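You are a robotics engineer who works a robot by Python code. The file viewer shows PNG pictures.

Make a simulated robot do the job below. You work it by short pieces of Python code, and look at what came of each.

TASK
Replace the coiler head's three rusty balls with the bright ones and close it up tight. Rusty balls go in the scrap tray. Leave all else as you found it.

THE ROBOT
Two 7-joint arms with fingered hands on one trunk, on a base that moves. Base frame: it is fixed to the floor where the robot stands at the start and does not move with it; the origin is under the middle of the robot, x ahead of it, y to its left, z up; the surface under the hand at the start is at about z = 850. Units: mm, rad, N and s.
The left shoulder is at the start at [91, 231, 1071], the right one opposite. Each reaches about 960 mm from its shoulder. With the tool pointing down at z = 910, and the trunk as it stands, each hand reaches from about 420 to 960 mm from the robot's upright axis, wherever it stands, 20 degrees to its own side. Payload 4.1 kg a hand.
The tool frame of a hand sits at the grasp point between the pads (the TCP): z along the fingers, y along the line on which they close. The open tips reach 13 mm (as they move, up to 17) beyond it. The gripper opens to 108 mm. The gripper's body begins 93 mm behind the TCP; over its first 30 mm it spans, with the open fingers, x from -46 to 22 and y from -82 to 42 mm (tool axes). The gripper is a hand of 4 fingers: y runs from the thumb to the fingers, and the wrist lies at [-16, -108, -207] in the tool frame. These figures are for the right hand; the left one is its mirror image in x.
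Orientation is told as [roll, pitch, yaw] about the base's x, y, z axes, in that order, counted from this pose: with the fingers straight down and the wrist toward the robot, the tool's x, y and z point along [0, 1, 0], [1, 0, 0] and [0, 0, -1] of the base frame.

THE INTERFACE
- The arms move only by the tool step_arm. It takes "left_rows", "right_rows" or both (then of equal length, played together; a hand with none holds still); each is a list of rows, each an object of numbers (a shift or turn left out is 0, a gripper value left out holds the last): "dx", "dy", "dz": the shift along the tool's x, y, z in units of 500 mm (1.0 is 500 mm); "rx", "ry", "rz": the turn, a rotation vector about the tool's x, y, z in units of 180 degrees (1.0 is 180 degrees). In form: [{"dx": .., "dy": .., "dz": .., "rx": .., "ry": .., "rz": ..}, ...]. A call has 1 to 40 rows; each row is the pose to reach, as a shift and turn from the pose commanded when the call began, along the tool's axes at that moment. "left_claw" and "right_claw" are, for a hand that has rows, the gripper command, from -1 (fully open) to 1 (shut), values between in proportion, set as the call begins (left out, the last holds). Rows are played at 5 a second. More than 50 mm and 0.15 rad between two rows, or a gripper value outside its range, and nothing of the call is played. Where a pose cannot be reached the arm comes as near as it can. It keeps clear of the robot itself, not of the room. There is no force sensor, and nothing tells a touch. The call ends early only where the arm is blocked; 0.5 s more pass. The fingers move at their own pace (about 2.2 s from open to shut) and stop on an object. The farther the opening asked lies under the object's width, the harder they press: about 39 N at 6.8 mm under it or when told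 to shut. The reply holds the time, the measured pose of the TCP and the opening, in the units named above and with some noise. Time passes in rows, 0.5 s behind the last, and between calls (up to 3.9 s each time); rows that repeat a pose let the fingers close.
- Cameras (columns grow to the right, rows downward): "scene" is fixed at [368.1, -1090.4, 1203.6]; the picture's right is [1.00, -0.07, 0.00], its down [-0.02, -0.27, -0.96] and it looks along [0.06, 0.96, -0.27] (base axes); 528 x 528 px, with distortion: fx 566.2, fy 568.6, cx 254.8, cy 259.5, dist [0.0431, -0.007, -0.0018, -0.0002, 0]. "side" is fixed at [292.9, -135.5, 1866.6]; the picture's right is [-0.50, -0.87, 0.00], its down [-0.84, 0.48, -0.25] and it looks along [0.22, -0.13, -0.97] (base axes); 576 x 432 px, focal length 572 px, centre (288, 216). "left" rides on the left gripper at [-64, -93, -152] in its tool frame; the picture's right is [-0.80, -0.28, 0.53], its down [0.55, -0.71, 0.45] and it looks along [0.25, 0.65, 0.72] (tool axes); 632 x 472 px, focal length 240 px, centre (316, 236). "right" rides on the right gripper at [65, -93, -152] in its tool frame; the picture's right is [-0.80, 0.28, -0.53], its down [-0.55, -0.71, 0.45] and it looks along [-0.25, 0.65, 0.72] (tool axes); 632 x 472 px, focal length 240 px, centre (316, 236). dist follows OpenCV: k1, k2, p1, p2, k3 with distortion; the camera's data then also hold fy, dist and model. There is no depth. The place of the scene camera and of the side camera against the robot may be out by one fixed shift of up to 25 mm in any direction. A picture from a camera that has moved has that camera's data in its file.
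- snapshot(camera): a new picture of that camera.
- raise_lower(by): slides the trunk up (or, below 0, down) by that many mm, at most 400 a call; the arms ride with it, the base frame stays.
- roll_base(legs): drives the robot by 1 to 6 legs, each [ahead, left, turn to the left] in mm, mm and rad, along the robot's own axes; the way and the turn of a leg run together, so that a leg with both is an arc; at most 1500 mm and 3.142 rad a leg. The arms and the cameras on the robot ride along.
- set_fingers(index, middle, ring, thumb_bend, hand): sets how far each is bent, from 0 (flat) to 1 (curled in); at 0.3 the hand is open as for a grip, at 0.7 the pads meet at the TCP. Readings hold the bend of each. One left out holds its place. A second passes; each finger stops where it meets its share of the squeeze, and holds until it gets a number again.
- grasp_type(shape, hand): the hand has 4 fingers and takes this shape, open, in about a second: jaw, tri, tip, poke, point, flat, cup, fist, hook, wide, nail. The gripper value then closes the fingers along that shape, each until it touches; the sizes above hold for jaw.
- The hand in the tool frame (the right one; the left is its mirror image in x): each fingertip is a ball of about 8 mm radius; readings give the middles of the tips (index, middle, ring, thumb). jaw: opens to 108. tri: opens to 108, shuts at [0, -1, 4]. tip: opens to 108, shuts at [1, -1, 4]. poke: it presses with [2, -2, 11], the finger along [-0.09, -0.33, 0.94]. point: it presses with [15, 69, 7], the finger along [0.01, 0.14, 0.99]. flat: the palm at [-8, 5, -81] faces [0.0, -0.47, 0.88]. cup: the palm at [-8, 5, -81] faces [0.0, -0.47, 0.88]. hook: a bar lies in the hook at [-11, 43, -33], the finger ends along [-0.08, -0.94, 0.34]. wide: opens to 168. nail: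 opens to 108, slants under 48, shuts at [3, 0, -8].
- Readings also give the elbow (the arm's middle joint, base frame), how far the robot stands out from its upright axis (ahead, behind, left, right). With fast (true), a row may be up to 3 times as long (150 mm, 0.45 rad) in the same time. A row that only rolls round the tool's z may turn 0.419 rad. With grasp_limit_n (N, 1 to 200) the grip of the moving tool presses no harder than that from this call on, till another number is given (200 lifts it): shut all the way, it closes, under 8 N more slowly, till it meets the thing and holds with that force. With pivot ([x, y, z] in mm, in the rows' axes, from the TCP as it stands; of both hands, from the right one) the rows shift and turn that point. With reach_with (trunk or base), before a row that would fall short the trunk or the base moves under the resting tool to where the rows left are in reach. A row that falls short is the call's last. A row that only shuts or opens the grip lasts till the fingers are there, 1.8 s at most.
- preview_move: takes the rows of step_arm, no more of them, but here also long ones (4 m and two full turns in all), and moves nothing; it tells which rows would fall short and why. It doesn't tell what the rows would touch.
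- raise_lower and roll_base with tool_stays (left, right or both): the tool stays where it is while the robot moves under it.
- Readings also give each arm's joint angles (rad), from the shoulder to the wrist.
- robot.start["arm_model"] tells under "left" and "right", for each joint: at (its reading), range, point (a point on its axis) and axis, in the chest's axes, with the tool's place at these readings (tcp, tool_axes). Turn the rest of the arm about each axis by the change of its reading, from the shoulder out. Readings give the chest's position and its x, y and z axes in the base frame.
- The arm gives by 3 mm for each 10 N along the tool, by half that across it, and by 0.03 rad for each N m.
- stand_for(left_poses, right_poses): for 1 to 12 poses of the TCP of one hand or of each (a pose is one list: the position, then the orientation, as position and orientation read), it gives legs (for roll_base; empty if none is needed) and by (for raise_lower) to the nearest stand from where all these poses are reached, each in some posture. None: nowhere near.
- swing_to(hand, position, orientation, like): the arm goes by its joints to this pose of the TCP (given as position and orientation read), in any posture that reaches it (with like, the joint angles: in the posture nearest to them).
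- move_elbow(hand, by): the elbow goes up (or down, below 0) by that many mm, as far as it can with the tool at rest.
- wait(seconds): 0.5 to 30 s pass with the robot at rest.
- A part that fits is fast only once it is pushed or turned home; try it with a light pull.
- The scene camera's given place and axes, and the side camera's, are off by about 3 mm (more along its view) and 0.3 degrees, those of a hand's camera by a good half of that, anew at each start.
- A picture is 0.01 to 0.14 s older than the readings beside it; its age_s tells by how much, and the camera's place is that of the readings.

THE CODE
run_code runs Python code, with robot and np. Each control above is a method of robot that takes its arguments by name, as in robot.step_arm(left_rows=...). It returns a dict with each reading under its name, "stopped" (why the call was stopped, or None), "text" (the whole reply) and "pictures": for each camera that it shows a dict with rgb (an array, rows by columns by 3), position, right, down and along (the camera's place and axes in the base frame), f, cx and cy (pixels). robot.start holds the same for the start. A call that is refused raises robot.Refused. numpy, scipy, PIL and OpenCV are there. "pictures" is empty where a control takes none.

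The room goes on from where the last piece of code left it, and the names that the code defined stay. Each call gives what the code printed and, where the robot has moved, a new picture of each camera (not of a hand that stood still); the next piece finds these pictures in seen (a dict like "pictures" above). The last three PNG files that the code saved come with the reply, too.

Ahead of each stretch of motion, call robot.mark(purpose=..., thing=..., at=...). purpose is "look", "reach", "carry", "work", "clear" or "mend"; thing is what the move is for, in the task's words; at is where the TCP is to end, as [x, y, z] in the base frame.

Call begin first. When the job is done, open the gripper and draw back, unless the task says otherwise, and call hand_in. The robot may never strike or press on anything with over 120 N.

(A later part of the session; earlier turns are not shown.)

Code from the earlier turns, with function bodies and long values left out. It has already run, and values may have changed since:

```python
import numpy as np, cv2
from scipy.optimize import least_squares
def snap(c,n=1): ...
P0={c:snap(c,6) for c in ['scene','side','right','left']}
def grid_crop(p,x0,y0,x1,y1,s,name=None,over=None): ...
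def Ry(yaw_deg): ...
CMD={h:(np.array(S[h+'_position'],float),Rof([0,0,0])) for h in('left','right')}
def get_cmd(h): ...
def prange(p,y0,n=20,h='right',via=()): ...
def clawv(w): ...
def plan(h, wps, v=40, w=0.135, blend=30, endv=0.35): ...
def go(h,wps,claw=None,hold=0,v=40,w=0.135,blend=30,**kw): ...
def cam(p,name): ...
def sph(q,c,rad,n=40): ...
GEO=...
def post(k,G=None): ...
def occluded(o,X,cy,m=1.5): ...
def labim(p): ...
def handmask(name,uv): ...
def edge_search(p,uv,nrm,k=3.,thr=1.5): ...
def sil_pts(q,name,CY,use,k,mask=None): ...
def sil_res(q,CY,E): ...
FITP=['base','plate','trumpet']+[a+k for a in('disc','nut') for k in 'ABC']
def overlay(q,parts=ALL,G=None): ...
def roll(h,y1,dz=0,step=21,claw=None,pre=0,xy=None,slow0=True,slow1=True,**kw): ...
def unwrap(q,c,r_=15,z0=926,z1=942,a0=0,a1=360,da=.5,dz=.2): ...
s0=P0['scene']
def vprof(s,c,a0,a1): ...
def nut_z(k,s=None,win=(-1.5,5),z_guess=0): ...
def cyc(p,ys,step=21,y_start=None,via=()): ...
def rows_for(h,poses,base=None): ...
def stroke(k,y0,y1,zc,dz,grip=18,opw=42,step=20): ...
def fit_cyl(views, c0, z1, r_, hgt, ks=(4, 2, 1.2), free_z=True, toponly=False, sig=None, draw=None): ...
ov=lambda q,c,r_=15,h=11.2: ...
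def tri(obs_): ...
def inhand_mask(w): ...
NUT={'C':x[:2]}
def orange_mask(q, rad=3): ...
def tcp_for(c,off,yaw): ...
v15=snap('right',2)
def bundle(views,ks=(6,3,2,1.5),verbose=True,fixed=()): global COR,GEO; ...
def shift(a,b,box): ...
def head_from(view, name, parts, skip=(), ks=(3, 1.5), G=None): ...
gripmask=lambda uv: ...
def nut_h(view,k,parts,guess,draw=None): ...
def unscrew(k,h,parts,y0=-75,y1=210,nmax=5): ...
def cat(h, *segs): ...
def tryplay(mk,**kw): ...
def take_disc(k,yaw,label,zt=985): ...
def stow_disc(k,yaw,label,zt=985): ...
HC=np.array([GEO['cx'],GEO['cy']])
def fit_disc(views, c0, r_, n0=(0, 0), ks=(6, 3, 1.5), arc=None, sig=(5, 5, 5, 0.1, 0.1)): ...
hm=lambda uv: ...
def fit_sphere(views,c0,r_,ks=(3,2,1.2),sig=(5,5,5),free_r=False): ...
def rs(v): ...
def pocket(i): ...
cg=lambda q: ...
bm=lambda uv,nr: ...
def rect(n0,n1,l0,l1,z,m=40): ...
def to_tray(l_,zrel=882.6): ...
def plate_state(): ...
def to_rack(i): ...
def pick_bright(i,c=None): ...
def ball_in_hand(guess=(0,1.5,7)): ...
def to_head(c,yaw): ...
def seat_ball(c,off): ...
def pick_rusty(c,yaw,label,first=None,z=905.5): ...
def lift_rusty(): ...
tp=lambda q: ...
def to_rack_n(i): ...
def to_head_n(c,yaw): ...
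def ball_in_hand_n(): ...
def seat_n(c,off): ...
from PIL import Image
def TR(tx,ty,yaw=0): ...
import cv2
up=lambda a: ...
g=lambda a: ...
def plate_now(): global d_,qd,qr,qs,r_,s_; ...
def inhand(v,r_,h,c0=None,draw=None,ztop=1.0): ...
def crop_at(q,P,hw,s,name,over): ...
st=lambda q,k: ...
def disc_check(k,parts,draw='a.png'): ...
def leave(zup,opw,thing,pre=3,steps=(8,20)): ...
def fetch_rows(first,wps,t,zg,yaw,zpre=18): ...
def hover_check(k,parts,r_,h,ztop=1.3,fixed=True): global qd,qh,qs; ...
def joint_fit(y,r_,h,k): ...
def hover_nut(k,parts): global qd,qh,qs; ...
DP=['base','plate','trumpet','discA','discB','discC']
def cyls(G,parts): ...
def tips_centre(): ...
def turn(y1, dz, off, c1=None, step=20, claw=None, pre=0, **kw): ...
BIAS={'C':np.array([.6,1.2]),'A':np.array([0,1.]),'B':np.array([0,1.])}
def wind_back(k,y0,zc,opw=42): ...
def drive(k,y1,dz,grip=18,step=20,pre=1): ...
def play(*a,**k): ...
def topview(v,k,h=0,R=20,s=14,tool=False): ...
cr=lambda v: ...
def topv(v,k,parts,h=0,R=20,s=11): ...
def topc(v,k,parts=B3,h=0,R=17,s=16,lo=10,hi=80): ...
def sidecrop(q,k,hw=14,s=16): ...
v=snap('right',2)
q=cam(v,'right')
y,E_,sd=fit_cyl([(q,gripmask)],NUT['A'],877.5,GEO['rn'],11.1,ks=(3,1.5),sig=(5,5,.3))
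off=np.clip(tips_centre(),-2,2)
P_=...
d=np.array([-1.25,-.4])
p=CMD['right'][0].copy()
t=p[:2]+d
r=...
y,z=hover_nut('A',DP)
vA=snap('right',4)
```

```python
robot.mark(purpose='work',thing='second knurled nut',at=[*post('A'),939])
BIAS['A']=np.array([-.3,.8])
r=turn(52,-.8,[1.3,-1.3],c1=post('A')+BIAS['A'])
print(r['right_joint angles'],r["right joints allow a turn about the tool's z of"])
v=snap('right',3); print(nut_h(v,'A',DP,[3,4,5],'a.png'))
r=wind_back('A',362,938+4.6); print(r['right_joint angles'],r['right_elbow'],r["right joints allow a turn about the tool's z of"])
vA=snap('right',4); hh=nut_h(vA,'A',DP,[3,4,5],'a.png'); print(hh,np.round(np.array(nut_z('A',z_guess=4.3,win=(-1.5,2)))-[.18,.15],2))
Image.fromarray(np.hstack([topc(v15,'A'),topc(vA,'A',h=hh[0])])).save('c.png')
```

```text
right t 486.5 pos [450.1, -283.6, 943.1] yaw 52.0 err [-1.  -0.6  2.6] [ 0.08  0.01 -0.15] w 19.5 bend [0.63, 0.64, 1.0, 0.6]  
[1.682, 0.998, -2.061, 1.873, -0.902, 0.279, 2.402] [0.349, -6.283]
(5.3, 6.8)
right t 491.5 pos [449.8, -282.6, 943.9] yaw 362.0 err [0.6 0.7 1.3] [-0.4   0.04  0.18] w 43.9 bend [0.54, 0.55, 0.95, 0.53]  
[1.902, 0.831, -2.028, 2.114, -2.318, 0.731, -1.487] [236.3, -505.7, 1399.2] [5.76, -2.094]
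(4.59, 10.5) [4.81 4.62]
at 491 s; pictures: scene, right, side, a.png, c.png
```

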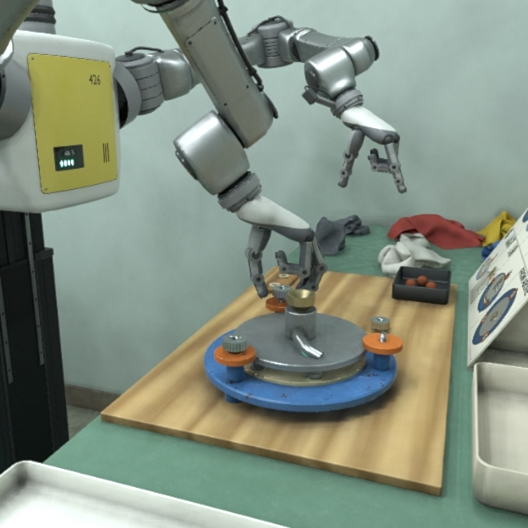

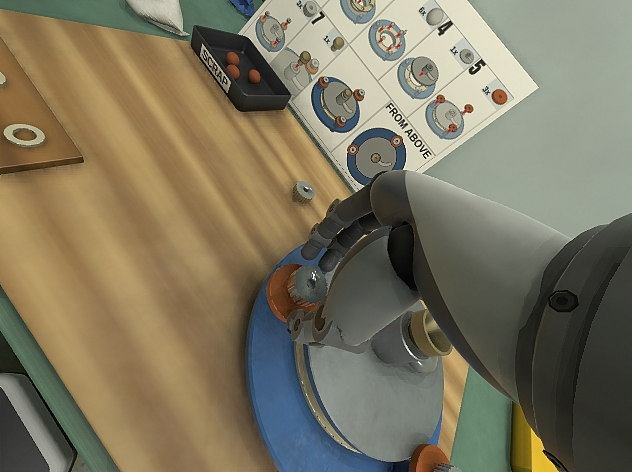

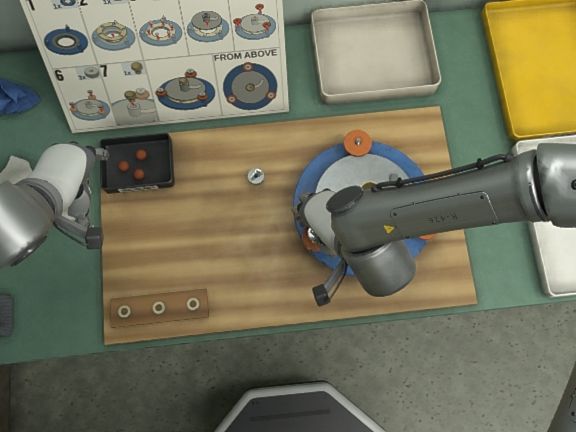

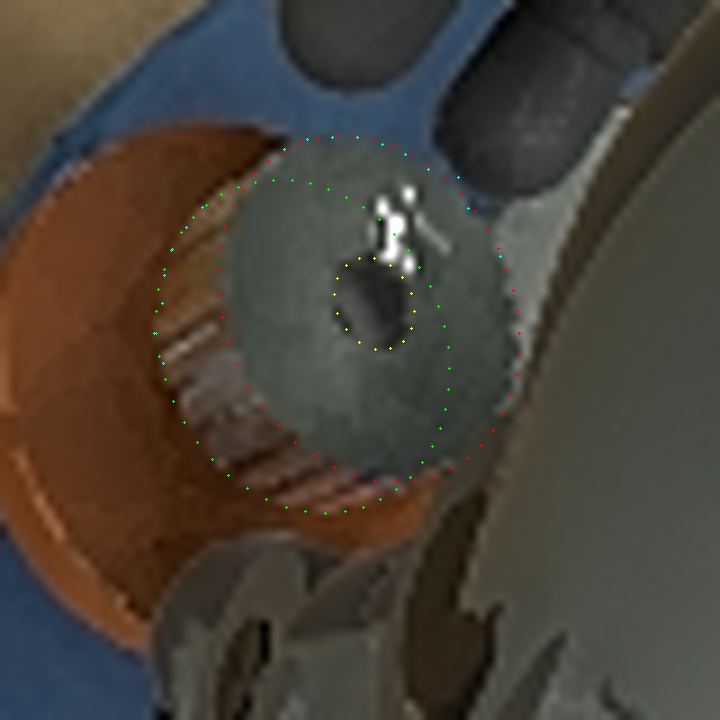

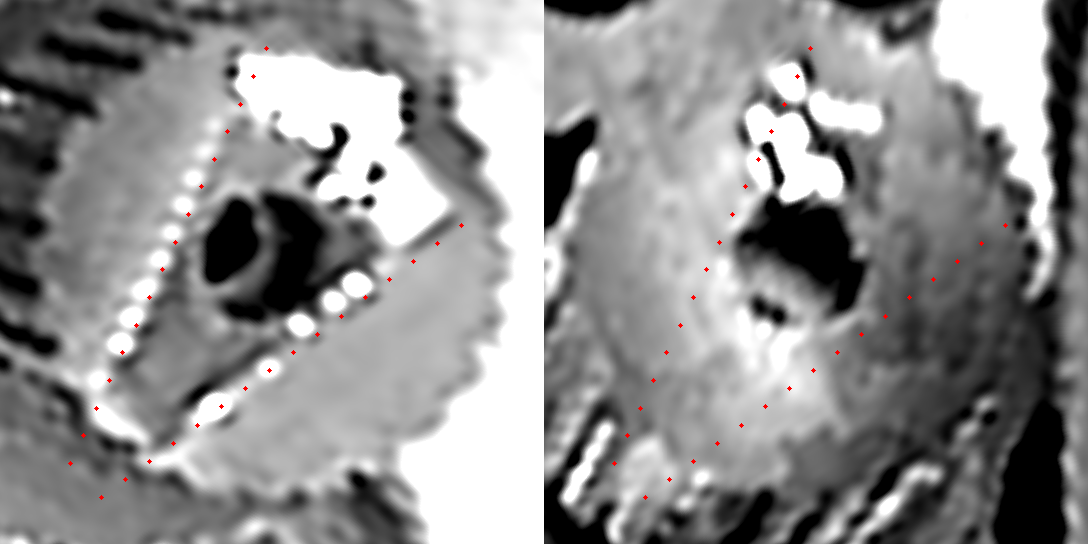

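```python
H=4.65; TOT=153
for i in range(4):
    dH=1.25*310/360
    r=drive('A',52,-dH); H-=dH; TOT+=310
    r=wind_back('A',362 if i<3 else 300,938+max(H,0))
    sz=np.array(nut_z('A',z_guess=H,win=(-1.5,2)))-[.18,.15]; vA=snap('right',3); hh=nut_h(vA,'A',DP,[H-1,H,H+1],'a.png')
    print('turned',TOT,'expected',round(H,2),'scene',sz.round(2),'hand',hh,r['right_joint angles'])
    m=np.median([sz[0],sz[1],hh[0]])
    if abs(m-H)>.5: break
Image.fromarray(np.hstack([topc(v15,'A'),topc(vA,'A',h=H)])).save('c.png')
```

```text
right t 496.4 pos [448.7, -283.7, 942.4] yaw 52.0 err [-0.5 -0.4  0.9] [ 0.11  0.14 -0.15] w 22.7 bend [0.63, 0.64, 1.0, 0.6]  
right t 501.4 pos [448.4, -283.2, 942.6] yaw 362.0 err [-0.8  0.1  1. ] [-0.05 -0.23  0.01] w 44.5 bend [0.54, 0.54, 0.95, 0.52]  
turned 463 expected 3.57 scene [3.26 3.27] hand (3.88, 12.6) [1.874, 0.85, -2.0, 2.119, -2.325, 0.747, -1.504]
right t 506.7 pos [451.2, -284.5, 942.9] yaw 52.0 err [ 2.  -1.2  2.4] [0.02 0.21 0.25] w 22.3 bend [0.63, 0.64, 1.0, 0.6]  
right t 512.2 pos [449.4, -283.1, 940.7] yaw 362.0 err [0.2 0.2 0.2] [-0.12  0.23  0.01] w 43.8 bend [0.55, 0.54, 0.95, 0.53]  
turned 773 expected 2.5 scene [1.91 2.72] hand (2.45, 12.7) [1.873, 0.84, -2.002, 2.108, -2.314, 0.745, -1.515]
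right t 517.1 pos [450.2, -283.8, 940.0] yaw 52.0 err [ 1.  -0.5  0.6] [ 0.24  0.03 -0.09] w 21.9 bend [0.64, 0.64, 1.0, 0.59]  
right t 522.1 pos [449.1, -283.0, 939.4] yaw 362.0 err [-0.1  0.3 -0. ] [-0.29  0.05  0.23] w 43.4 bend [0.55, 0.54, 0.95, 0.53]  
turned 1083 expected 1.42 scene [1.26 1.47] hand (1.81, 10.8) [1.874, 0.836, -2.009, 2.112, -2.328, 0.744, -1.499]
right t 527.2 pos [450.8, -285.3, 940.0] yaw 52.0 err [ 1.6 -2.   1.7] [ 0.09 -0.07  0.08] w 18.6 bend [0.62, 0.64, 1.0, 0.61]  
right t 531.5 pos [449.6, -282.4, 937.5] yaw 300.0 err [ 0.4  0.9 -0.8] [-0.14  0.25  0.01] w 42.6 bend [0.54, 0.54, 0.95, 0.54]  
turned 1393 expected 0.34 scene [0.16 0.12] hand (0.52, 7.2) [1.813, 0.585, -1.866, 1.936, -1.939, 1.433, -0.731]
at 532 s; pictures: scene, right, side, a.png, c.png
```

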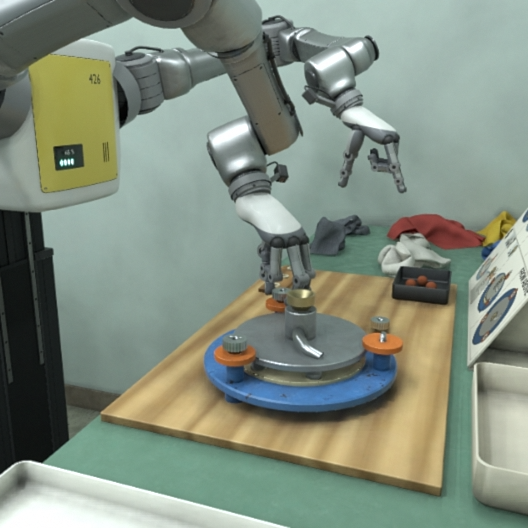

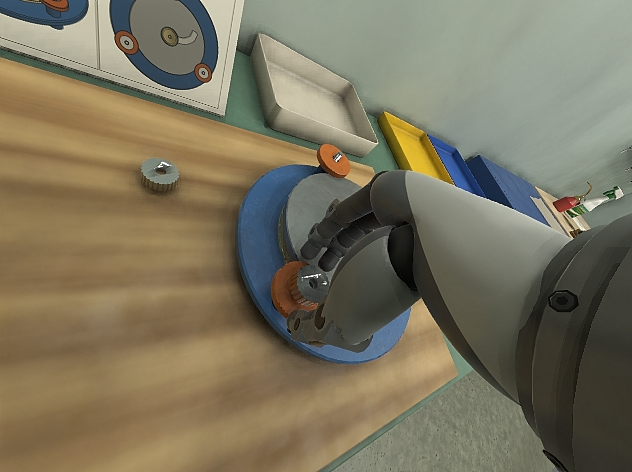

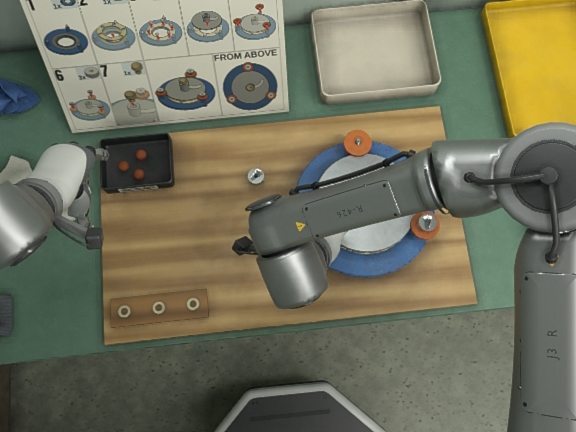

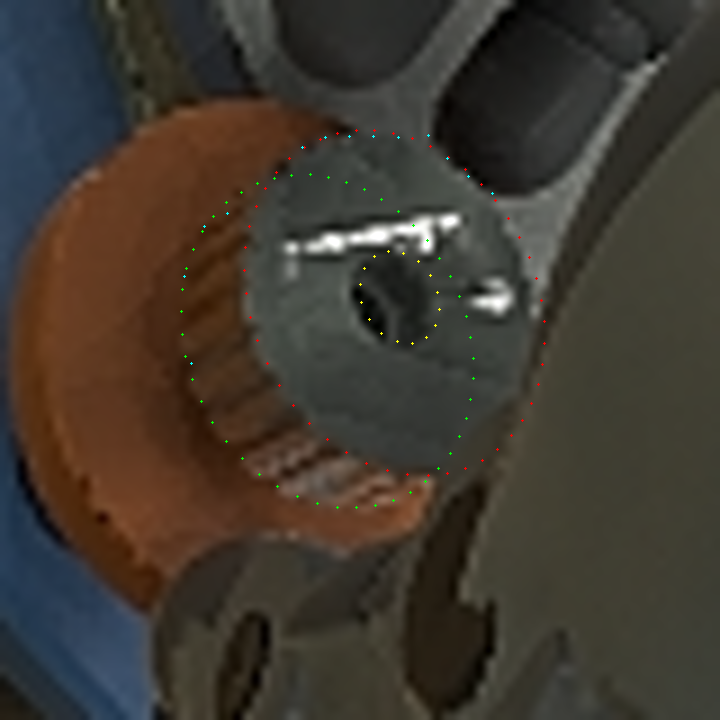

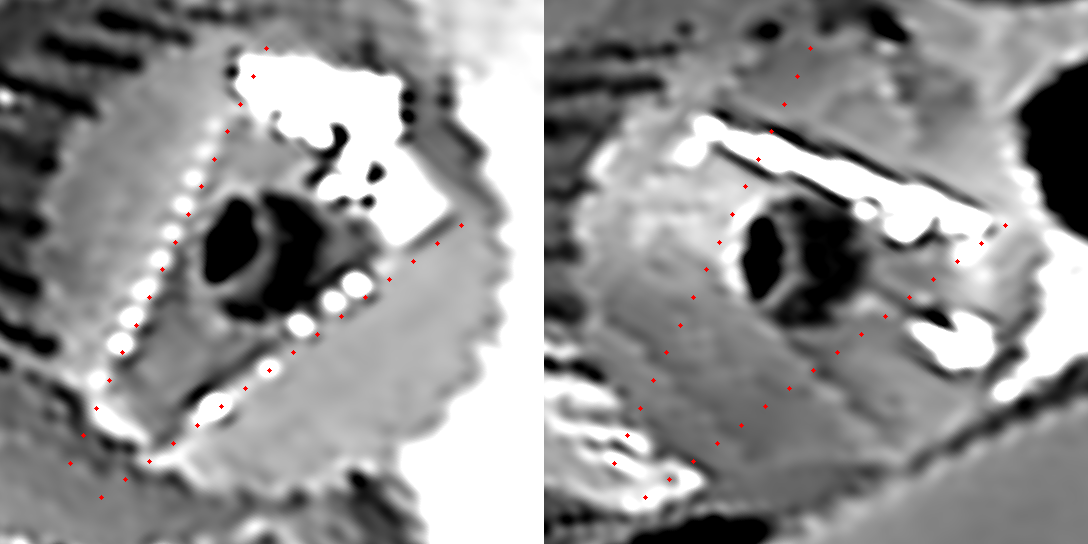

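```python
r=drive('A',115,-.2,grip=28,step=17,pre=2)
print(r['right_fingertips'],tips_centre())
vB=snap('right',8); print(nut_h(vB,'A',DP,[-1,0,1]),np.round(np.array(nut_z('A',win=(-1.5,2)))-[.18,.15],2))
Image.fromarray(np.hstack([topc(vA,'A'),topc(vB,'A')])).save('a.png')
Image.fromarray(np.hstack([cr(vA),cr(vB)])).save('b.png')
```

```text
right t 536.0 pos [444.2, -287.8, 937.3] yaw 115.0 err [-5.  -4.5 -0.8] [ 0.18  0.71 -0.29] w 19.3 bend [0.7, 0.61, 1.0, 0.62]  
[[8.1, 9.8, 1.8], [-8.7, 20.3, 3.3], [-27.0, -4.6, -70.1], [0.5, -16.2, 2.5]] [-9.23373984  0.75601626]
(-2.61, 3.8) [1.36 1.42]
at 536 s; pictures: scene, right, side, a.png, b.png
```

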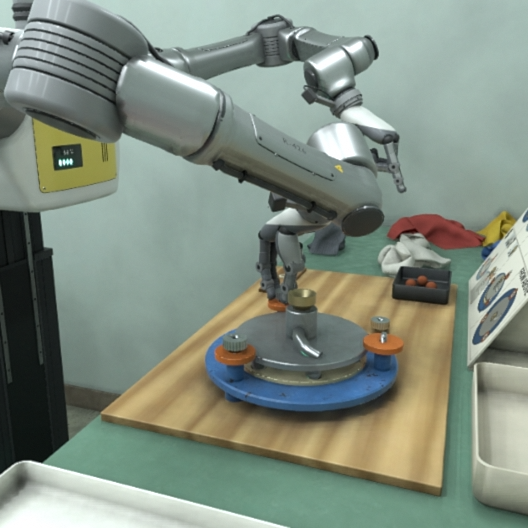

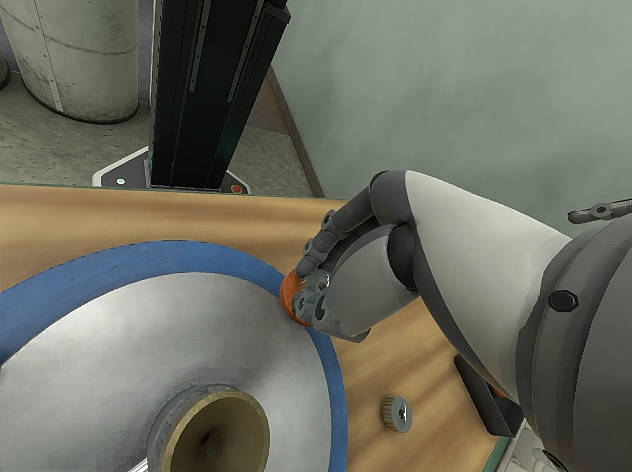

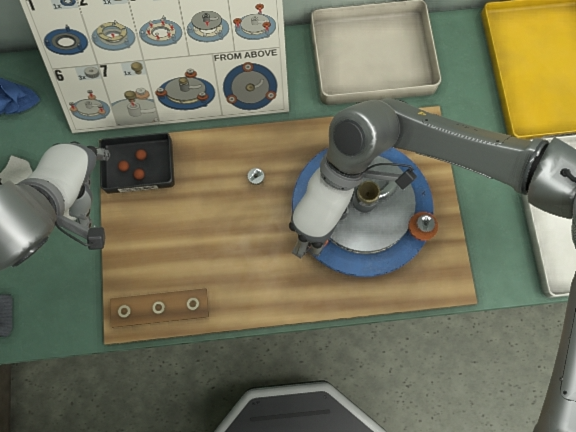

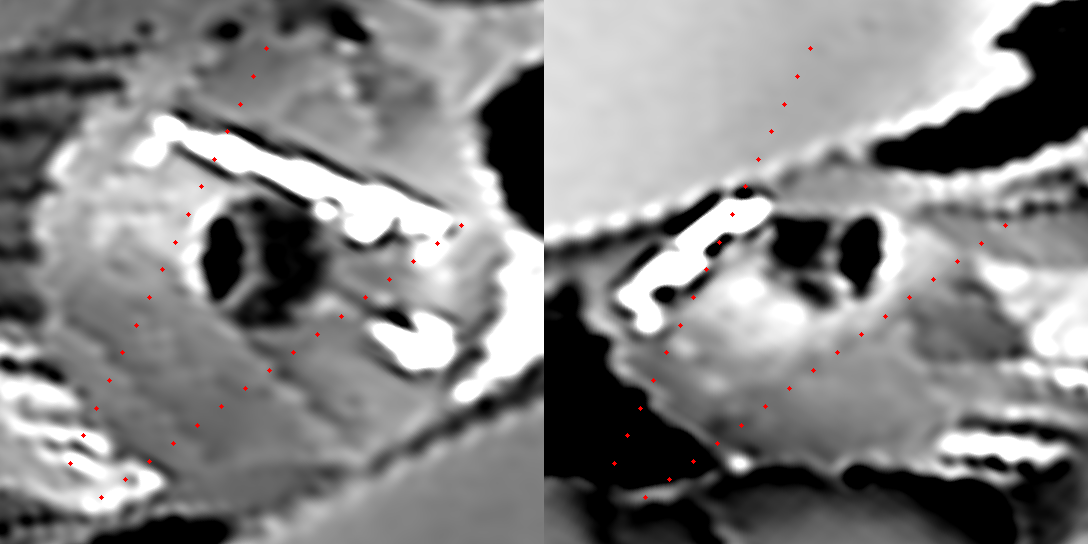

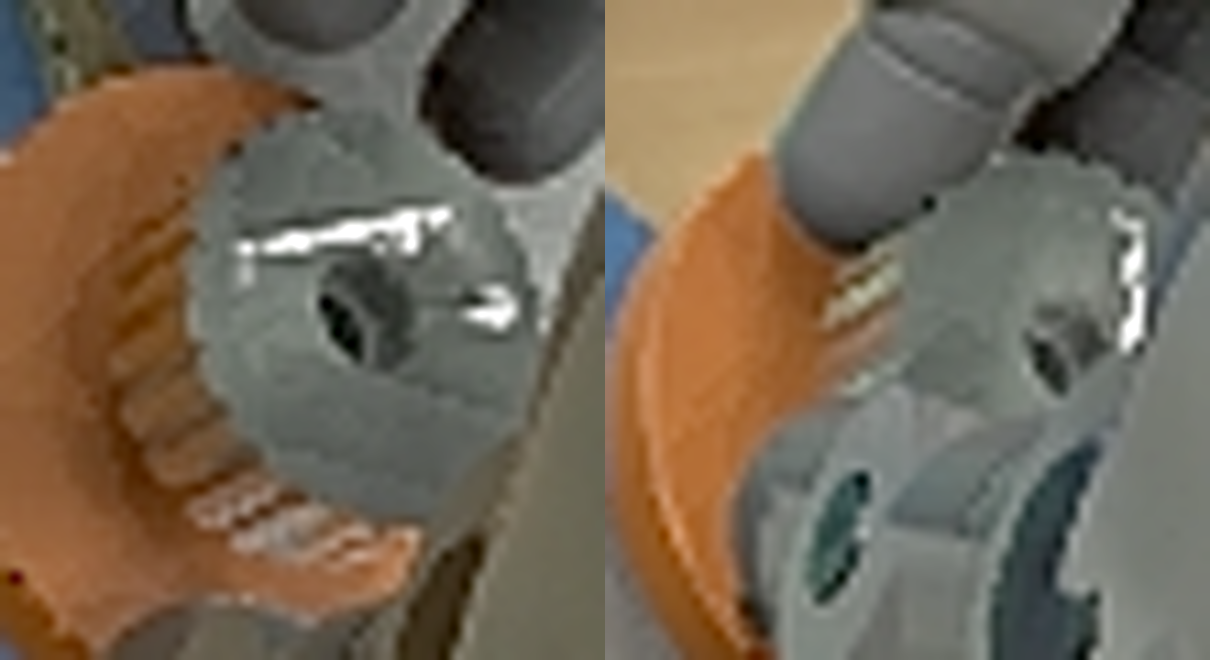

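```python
def head_all(views,parts,ks=(4,2,1.3)):
    # head's place and turn from several corrected pictures together
    G0=dict(GEO); x=np.zeros(3)
    def mk(x): G_=dict(G0); G_['cx']+=x[0]; G_['cy']+=x[1]; G_['phi']+=x[2]; return G_
    for k in ks:
        Es=[sil_pts(labim(q) is None and q or q,nm,cyls(mk(x),parts),[n for n in parts if n in FITP or n.startswith(('nut','disc'))],k) for q,nm in views]
        def res(x):
            r=np.concatenate([sil_res(q,cyls(mk(x),parts),E_) for (q,nm),E_ in zip(views,Es)])/.4
            return np.r_[np.sign(r)*np.sqrt(np.log1p(r*r)),x/np.array([10,10,.1])]
        s=least_squares(res,x); x=s.x
    return x,np.sqrt(np.diag(np.linalg.inv(s.jac.T@s.jac))),mk(x)
print(FITP)
s_=snap('scene',8); d_=snap('side',8); qs=cam(s_,'scene'); qd=cam(d_,'side')
g=lambda a,s:cv2.resize(a.astype(float),None,fx=s,fy=s,interpolation=cv2.INTER_CUBIC).mean(2)
A=g(P0['side']['rgb'][125:290,280:450],6); B=g(d_['rgb'][125:290,280:450],6)
Image.fromarray(np.clip(np.dstack([A,B,B])*1.4-20,0,255).astype(np.uint8)).save('a.png')
A=g(s0['rgb'][280:420,195:415],6); B=g(s_['rgb'][280:420,195:415],6)
Image.fromarray(np.clip(np.dstack([A,B,B])*1.4-20,0,255).astype(np.uint8)).save('b.png')
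```

```text
['base', 'plate', 'trumpet', 'discA', 'discB', 'discC', 'nutA', 'nutB', 'nutC']
at 536 s; pictures: a.png, b.png
```

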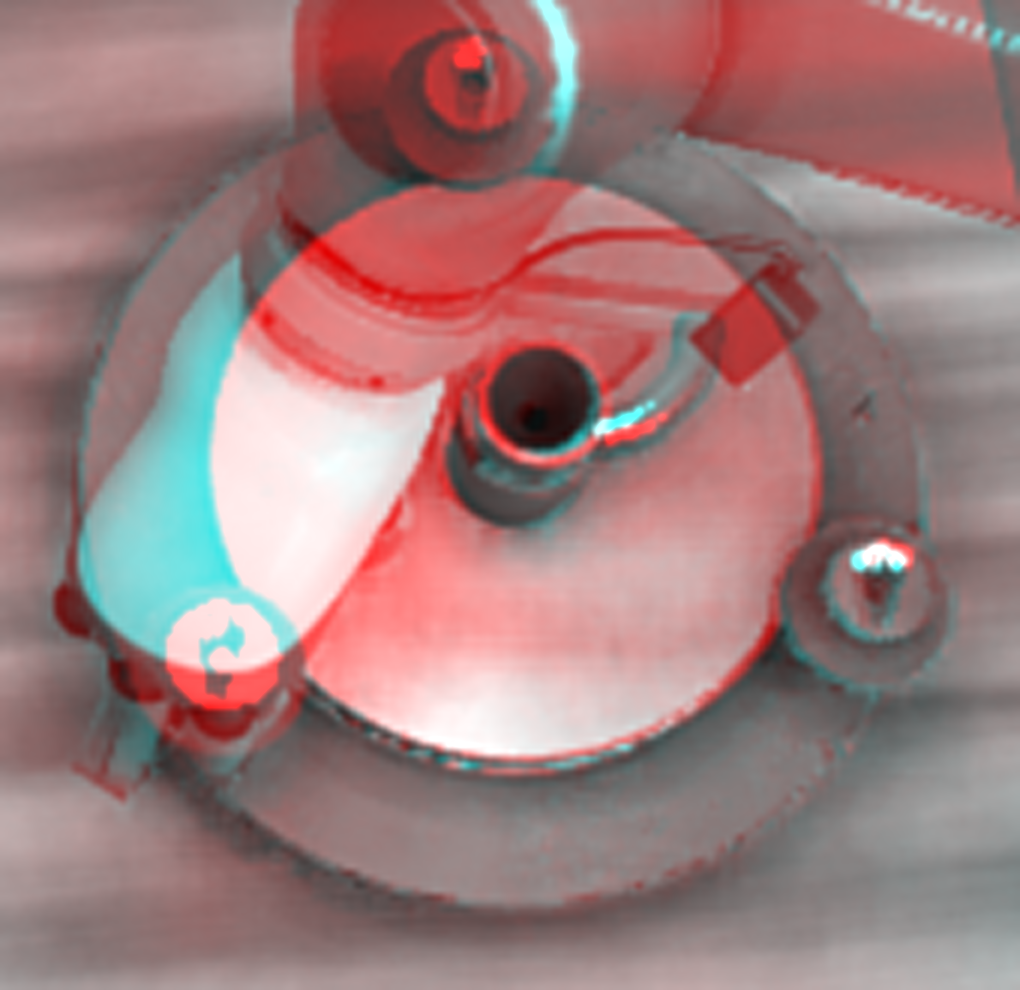

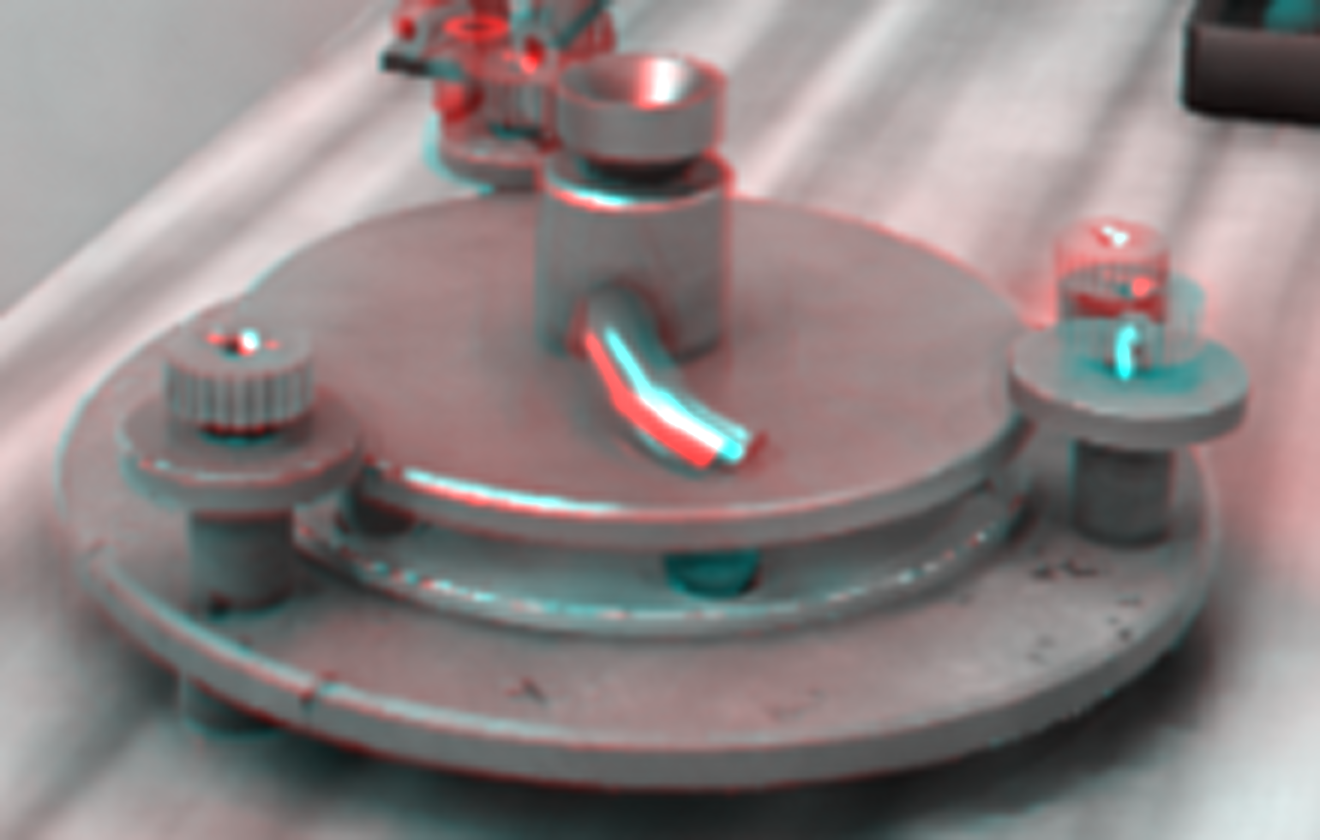

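```python
r=roll('right',165,dz=0,xy=post('A')+BIAS['A']+[.3,.5],step=14,claw=clawv(42),pre=3)
vA=snap('right',8); s_=snap('scene',8); d_=snap('side',8); qs=cam(s_,'scene'); qd=cam(d_,'side')
def head_all(views,parts,use,ks=(3,2,1.3)):
    G0=dict(GEO); x=np.zeros(3)
    def mk(x): G_=dict(G0); G_['cx']+=x[0]; G_['cy']+=x[1]; G_['phi']+=x[2]; return G_
    for q,nm,m in views: labim(q)
    for k in ks:
        Es=[sil_pts(q,nm,cyls(mk(x),parts),use,k,m) for q,nm,m in views]
        def res(x):
            r=np.concatenate([sil_res(q,cyls(mk(x),parts),E_) for (q,nm,m),E_ in zip(views,Es)])/.4
            return np.r_[np.sign(r)*np.sqrt(np.log1p(r*r)),x/np.array([10,10,.1])]
        s=least_squares(res,x); x=s.x
    return x,np.sqrt(np.diag(np.linalg.inv(s.jac.T@s.jac))),mk(x)
no=lambda uv:np.zeros(len(uv),bool)
pp=DP+['nutC','hub']
x0,sd,_=head_all([(cam(s0,'scene'),'scene',no),(cam(P0['side'],'side'),'side',lambda uv:(uv[:,1]<195))],pp,['base','nutC']); print(x0.round(3),sd.round(3))
x1,sd,_=head_all([(qs,'scene',no),(qd,'side',lambda uv:(uv[:,1]<195))],pp,['base','nutC']); print(x1.round(3),sd.round(3),'shift',(x1-x0).round(3))
print(nut_h(vA,'A',DP,[-1,0,1]),np.round(np.array(nut_z('A',s_,win=(-1.5,2)))-[.18,.15],2))
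Image.fromarray(np.hstack([topc(vB,'A'),topc(vA,'A')])).save('a.png')
Image.fromarray(np.hstack([cr(vB),cr(vA)])).save('b.png')
```

```text
right t 539.6 pos [451.1, -282.4, 937.9] yaw 165.0 err [ 1.6  0.4 -0.2] [ 0.21  0.12 -0.1 ] w 42.1 bend [0.54, 0.55, 0.95, 0.55]  
[-0.164 -0.026  0.003] [0.079 0.099 0.002]
[ 1.909  1.482 -0.021] [0.077 0.108 0.002] shift [ 2.073  1.508 -0.024]
(-0.12, 5.1) [1.21 0.72]
at 540 s; pictures: scene, right, side, a.png, b.png
```

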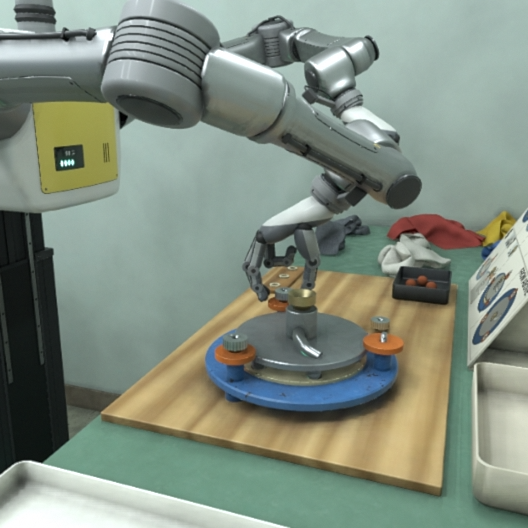

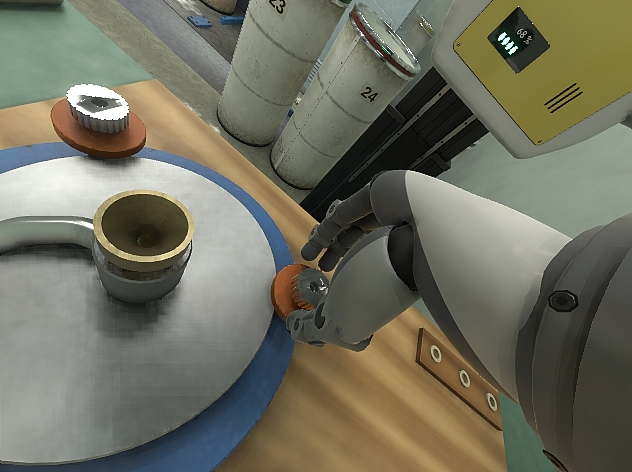

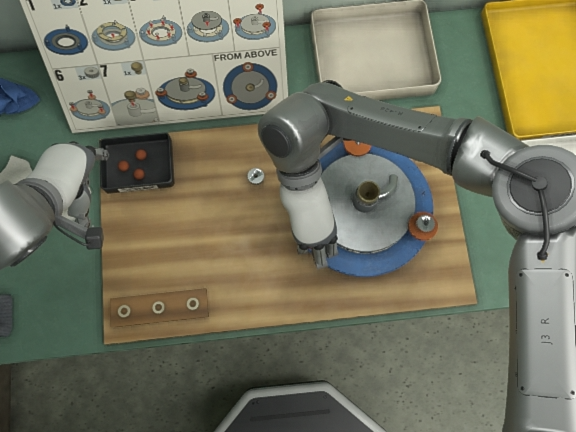

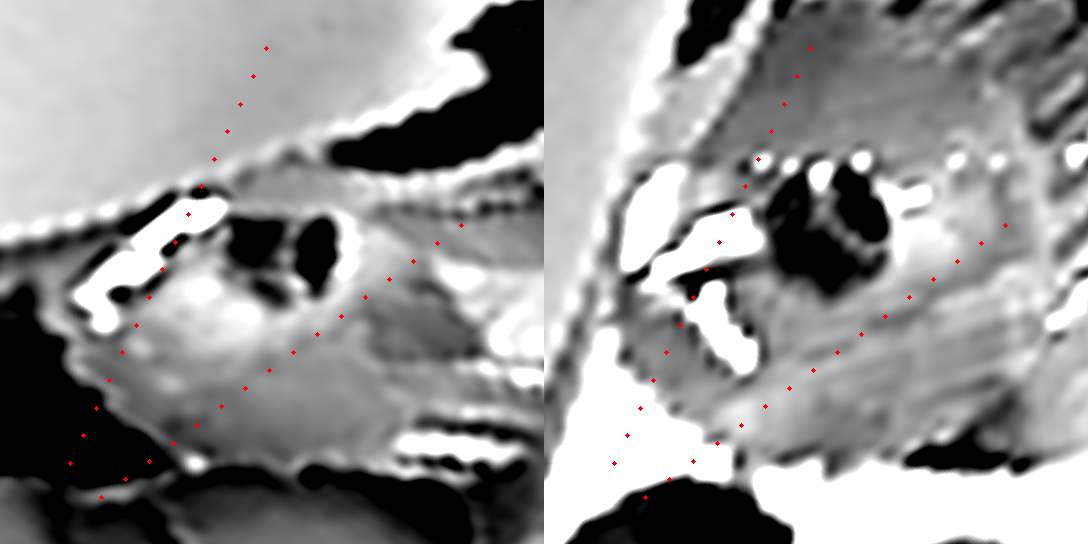

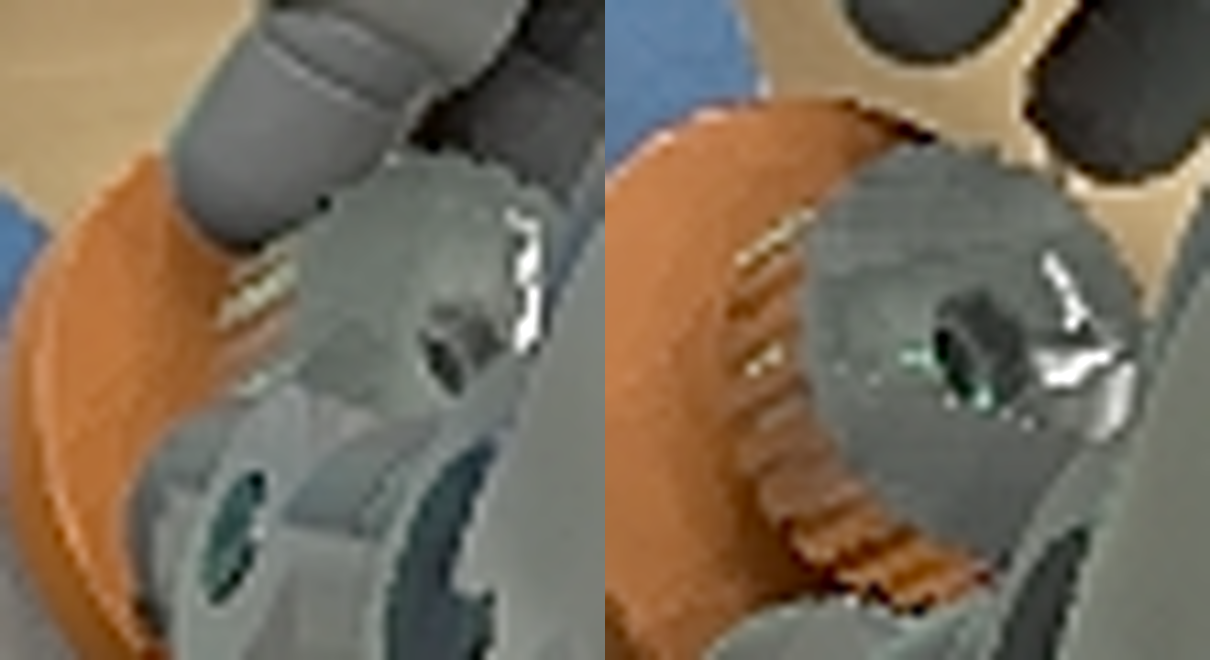

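```python
GEO0=dict(GEO)
GEO['cx']+=2.07; GEO['cy']+=1.51; GEO['phi']+=-.024
def refit_head(pp,use=('base','nutC')):
    global qs,qd,s_,d_,HC
    s_=snap('scene',8); d_=snap('side',8); qs=cam(s_,'scene'); qd=cam(d_,'side')
    x1,sd,G_=head_all([(qs,'scene',no),(qd,'side',no)],pp,list(use)); print('head',x1.round(3),sd.round(3))
    return x1
x=refit_head(pp)
xh,q=head_from(vA,'right',['base','nutC','discC','plate','trumpet']); print(xh.round(3))
y,E_,sd=fit_cyl([(q,gripmask),(qs,lambda uv:uv[:,0]>286)],post('A'),GEO['zn1'],GEO['rn'],11.1,ks=(3,2,1.3)); print((y[:2]-post('A')).round(2),(y[2]-GEO['zn1']).round(2),sd.round(2))
print(post('A'),post('B'),post('C'),CMD['right'][0])
print(nut_h(vA,'A',DP+['nutC'],[-1,0,1],'a.png'),np.round(np.array(nut_z('A',s_,win=(-1.5,2)))-[.18,.15],2),np.round(np.array(nut_z('C',s_,win=(-1.5,2)))-[.33,.4],2))
grid_crop(qs,195,280,415,420,6,'b.png',overlay(qs,DP+['nutC','nutA']))
Image.fromarray(np.hstack([topc(vA,'C',['base','nutC']),topc(vA,'A',['base','nutC'])])).save('c.png')
```

```text
head [-0.192  0.038  0.004] [0.077 0.099 0.002]
[-1.839e+00 -3.390e-01  1.790e-01  1.000e-03  2.000e-03  2.000e-03
  0.000e+00]
[-0.3  -0.11] -0.27 [0.16 0.18 0.2 ]
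[ 454.21752118 -282.29030737] [ 562.35854437 -437.08519282] [ 374.23172959 -453.34062337] [ 449.54371258 -282.75680724  938.14444444]
(-0.1, 10.8) [ 0.01 -0.43] [-0.29 -0.03]
at 540 s; pictures: a.png, b.png, c.png
```

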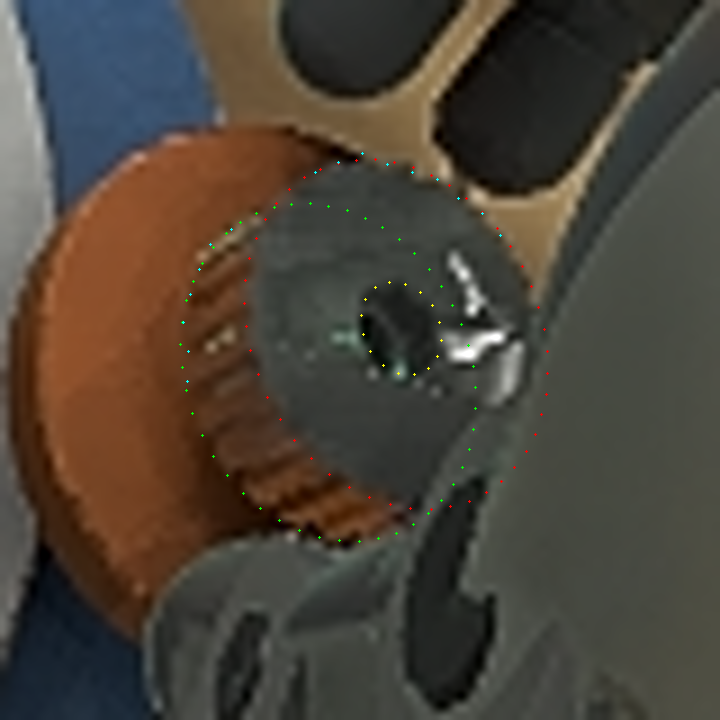

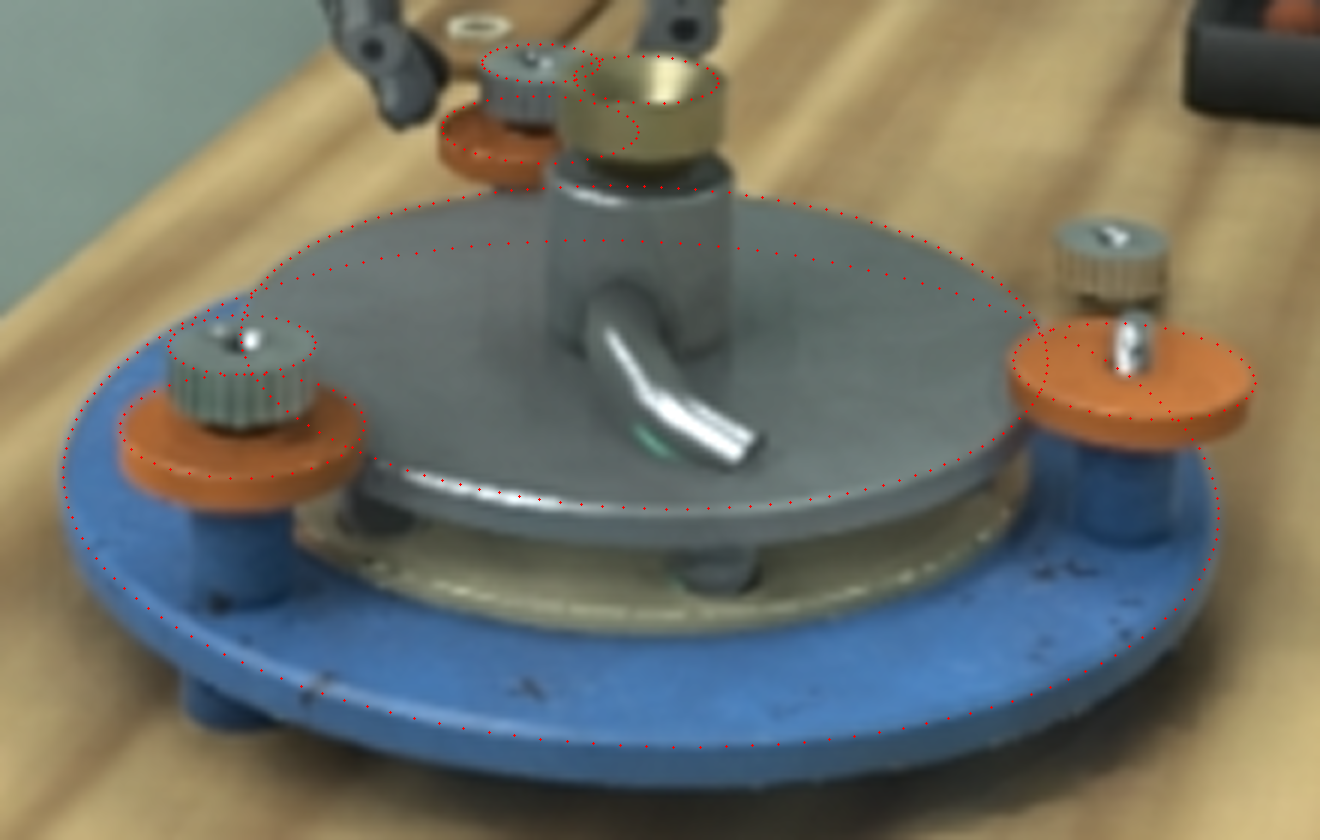

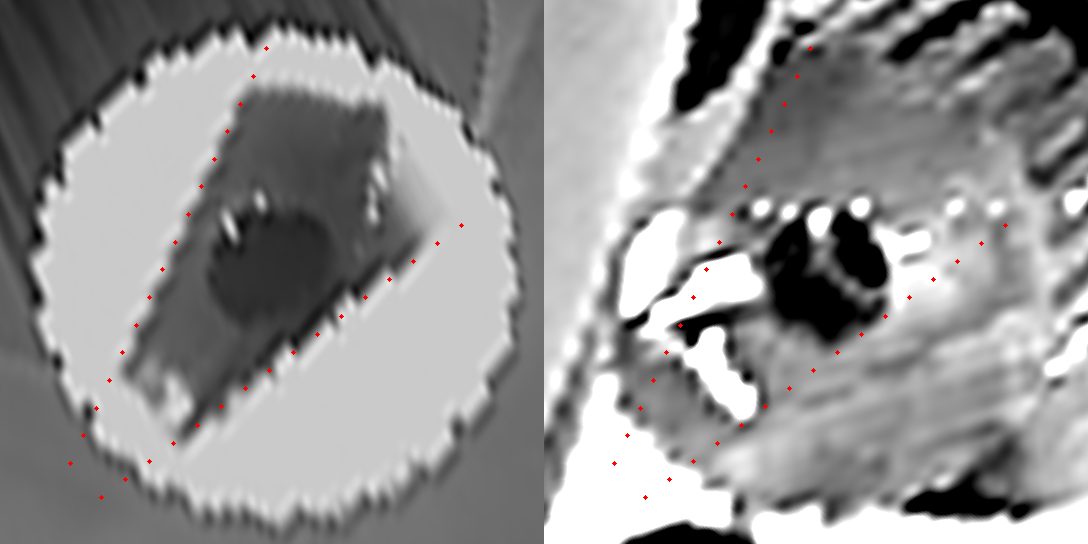

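```python
p=CMD['right'][0].copy()+[2.3,1.5,0]
r=play(R=[(p,Ry(165),165)])
vA=snap('right',8)
r=roll('right',137,dz=0,step=7,claw=1.0,pre=3,grasp_limit_n=40)
print(r['right_fingertips'],tips_centre())
vB=snap('right',10); x=refit_head(pp)
Image.fromarray(np.hstack([topc(vA,'A',['base','nutC']),topc(vB,'A',['base','nutC'])])).save('a.png')
Image.fromarray(np.hstack([cr(vA),cr(vB)])).save('b.png')
```

```text
right t 540.3 pos [452.5, -282.0, 938.3] yaw 165 err [ 0.7 -0.7  0.2] [ 0.16  0.14 -0.22] w 42.1 bend [0.54, 0.55, 0.95, 0.55]  
right t 543.2 pos [459.3, -276.3, 938.6] yaw 137.0 err [7.5 5.  0.5] [ 0.01 -0.16  0.45] w 11.3 bend [0.59, 0.76, 1.0, 0.62]  
[[10.2, 21.3, 5.4], [-11.7, -4.6, -6.9], [-27.2, -3.2, -71.6], [-0.5, -15.1, 2.3]] [5.78339615 2.82562256]
head [-2.36  -1.172  0.023] [0.08  0.097 0.002]
at 544 s; pictures: scene, right, side, a.png, b.png
```

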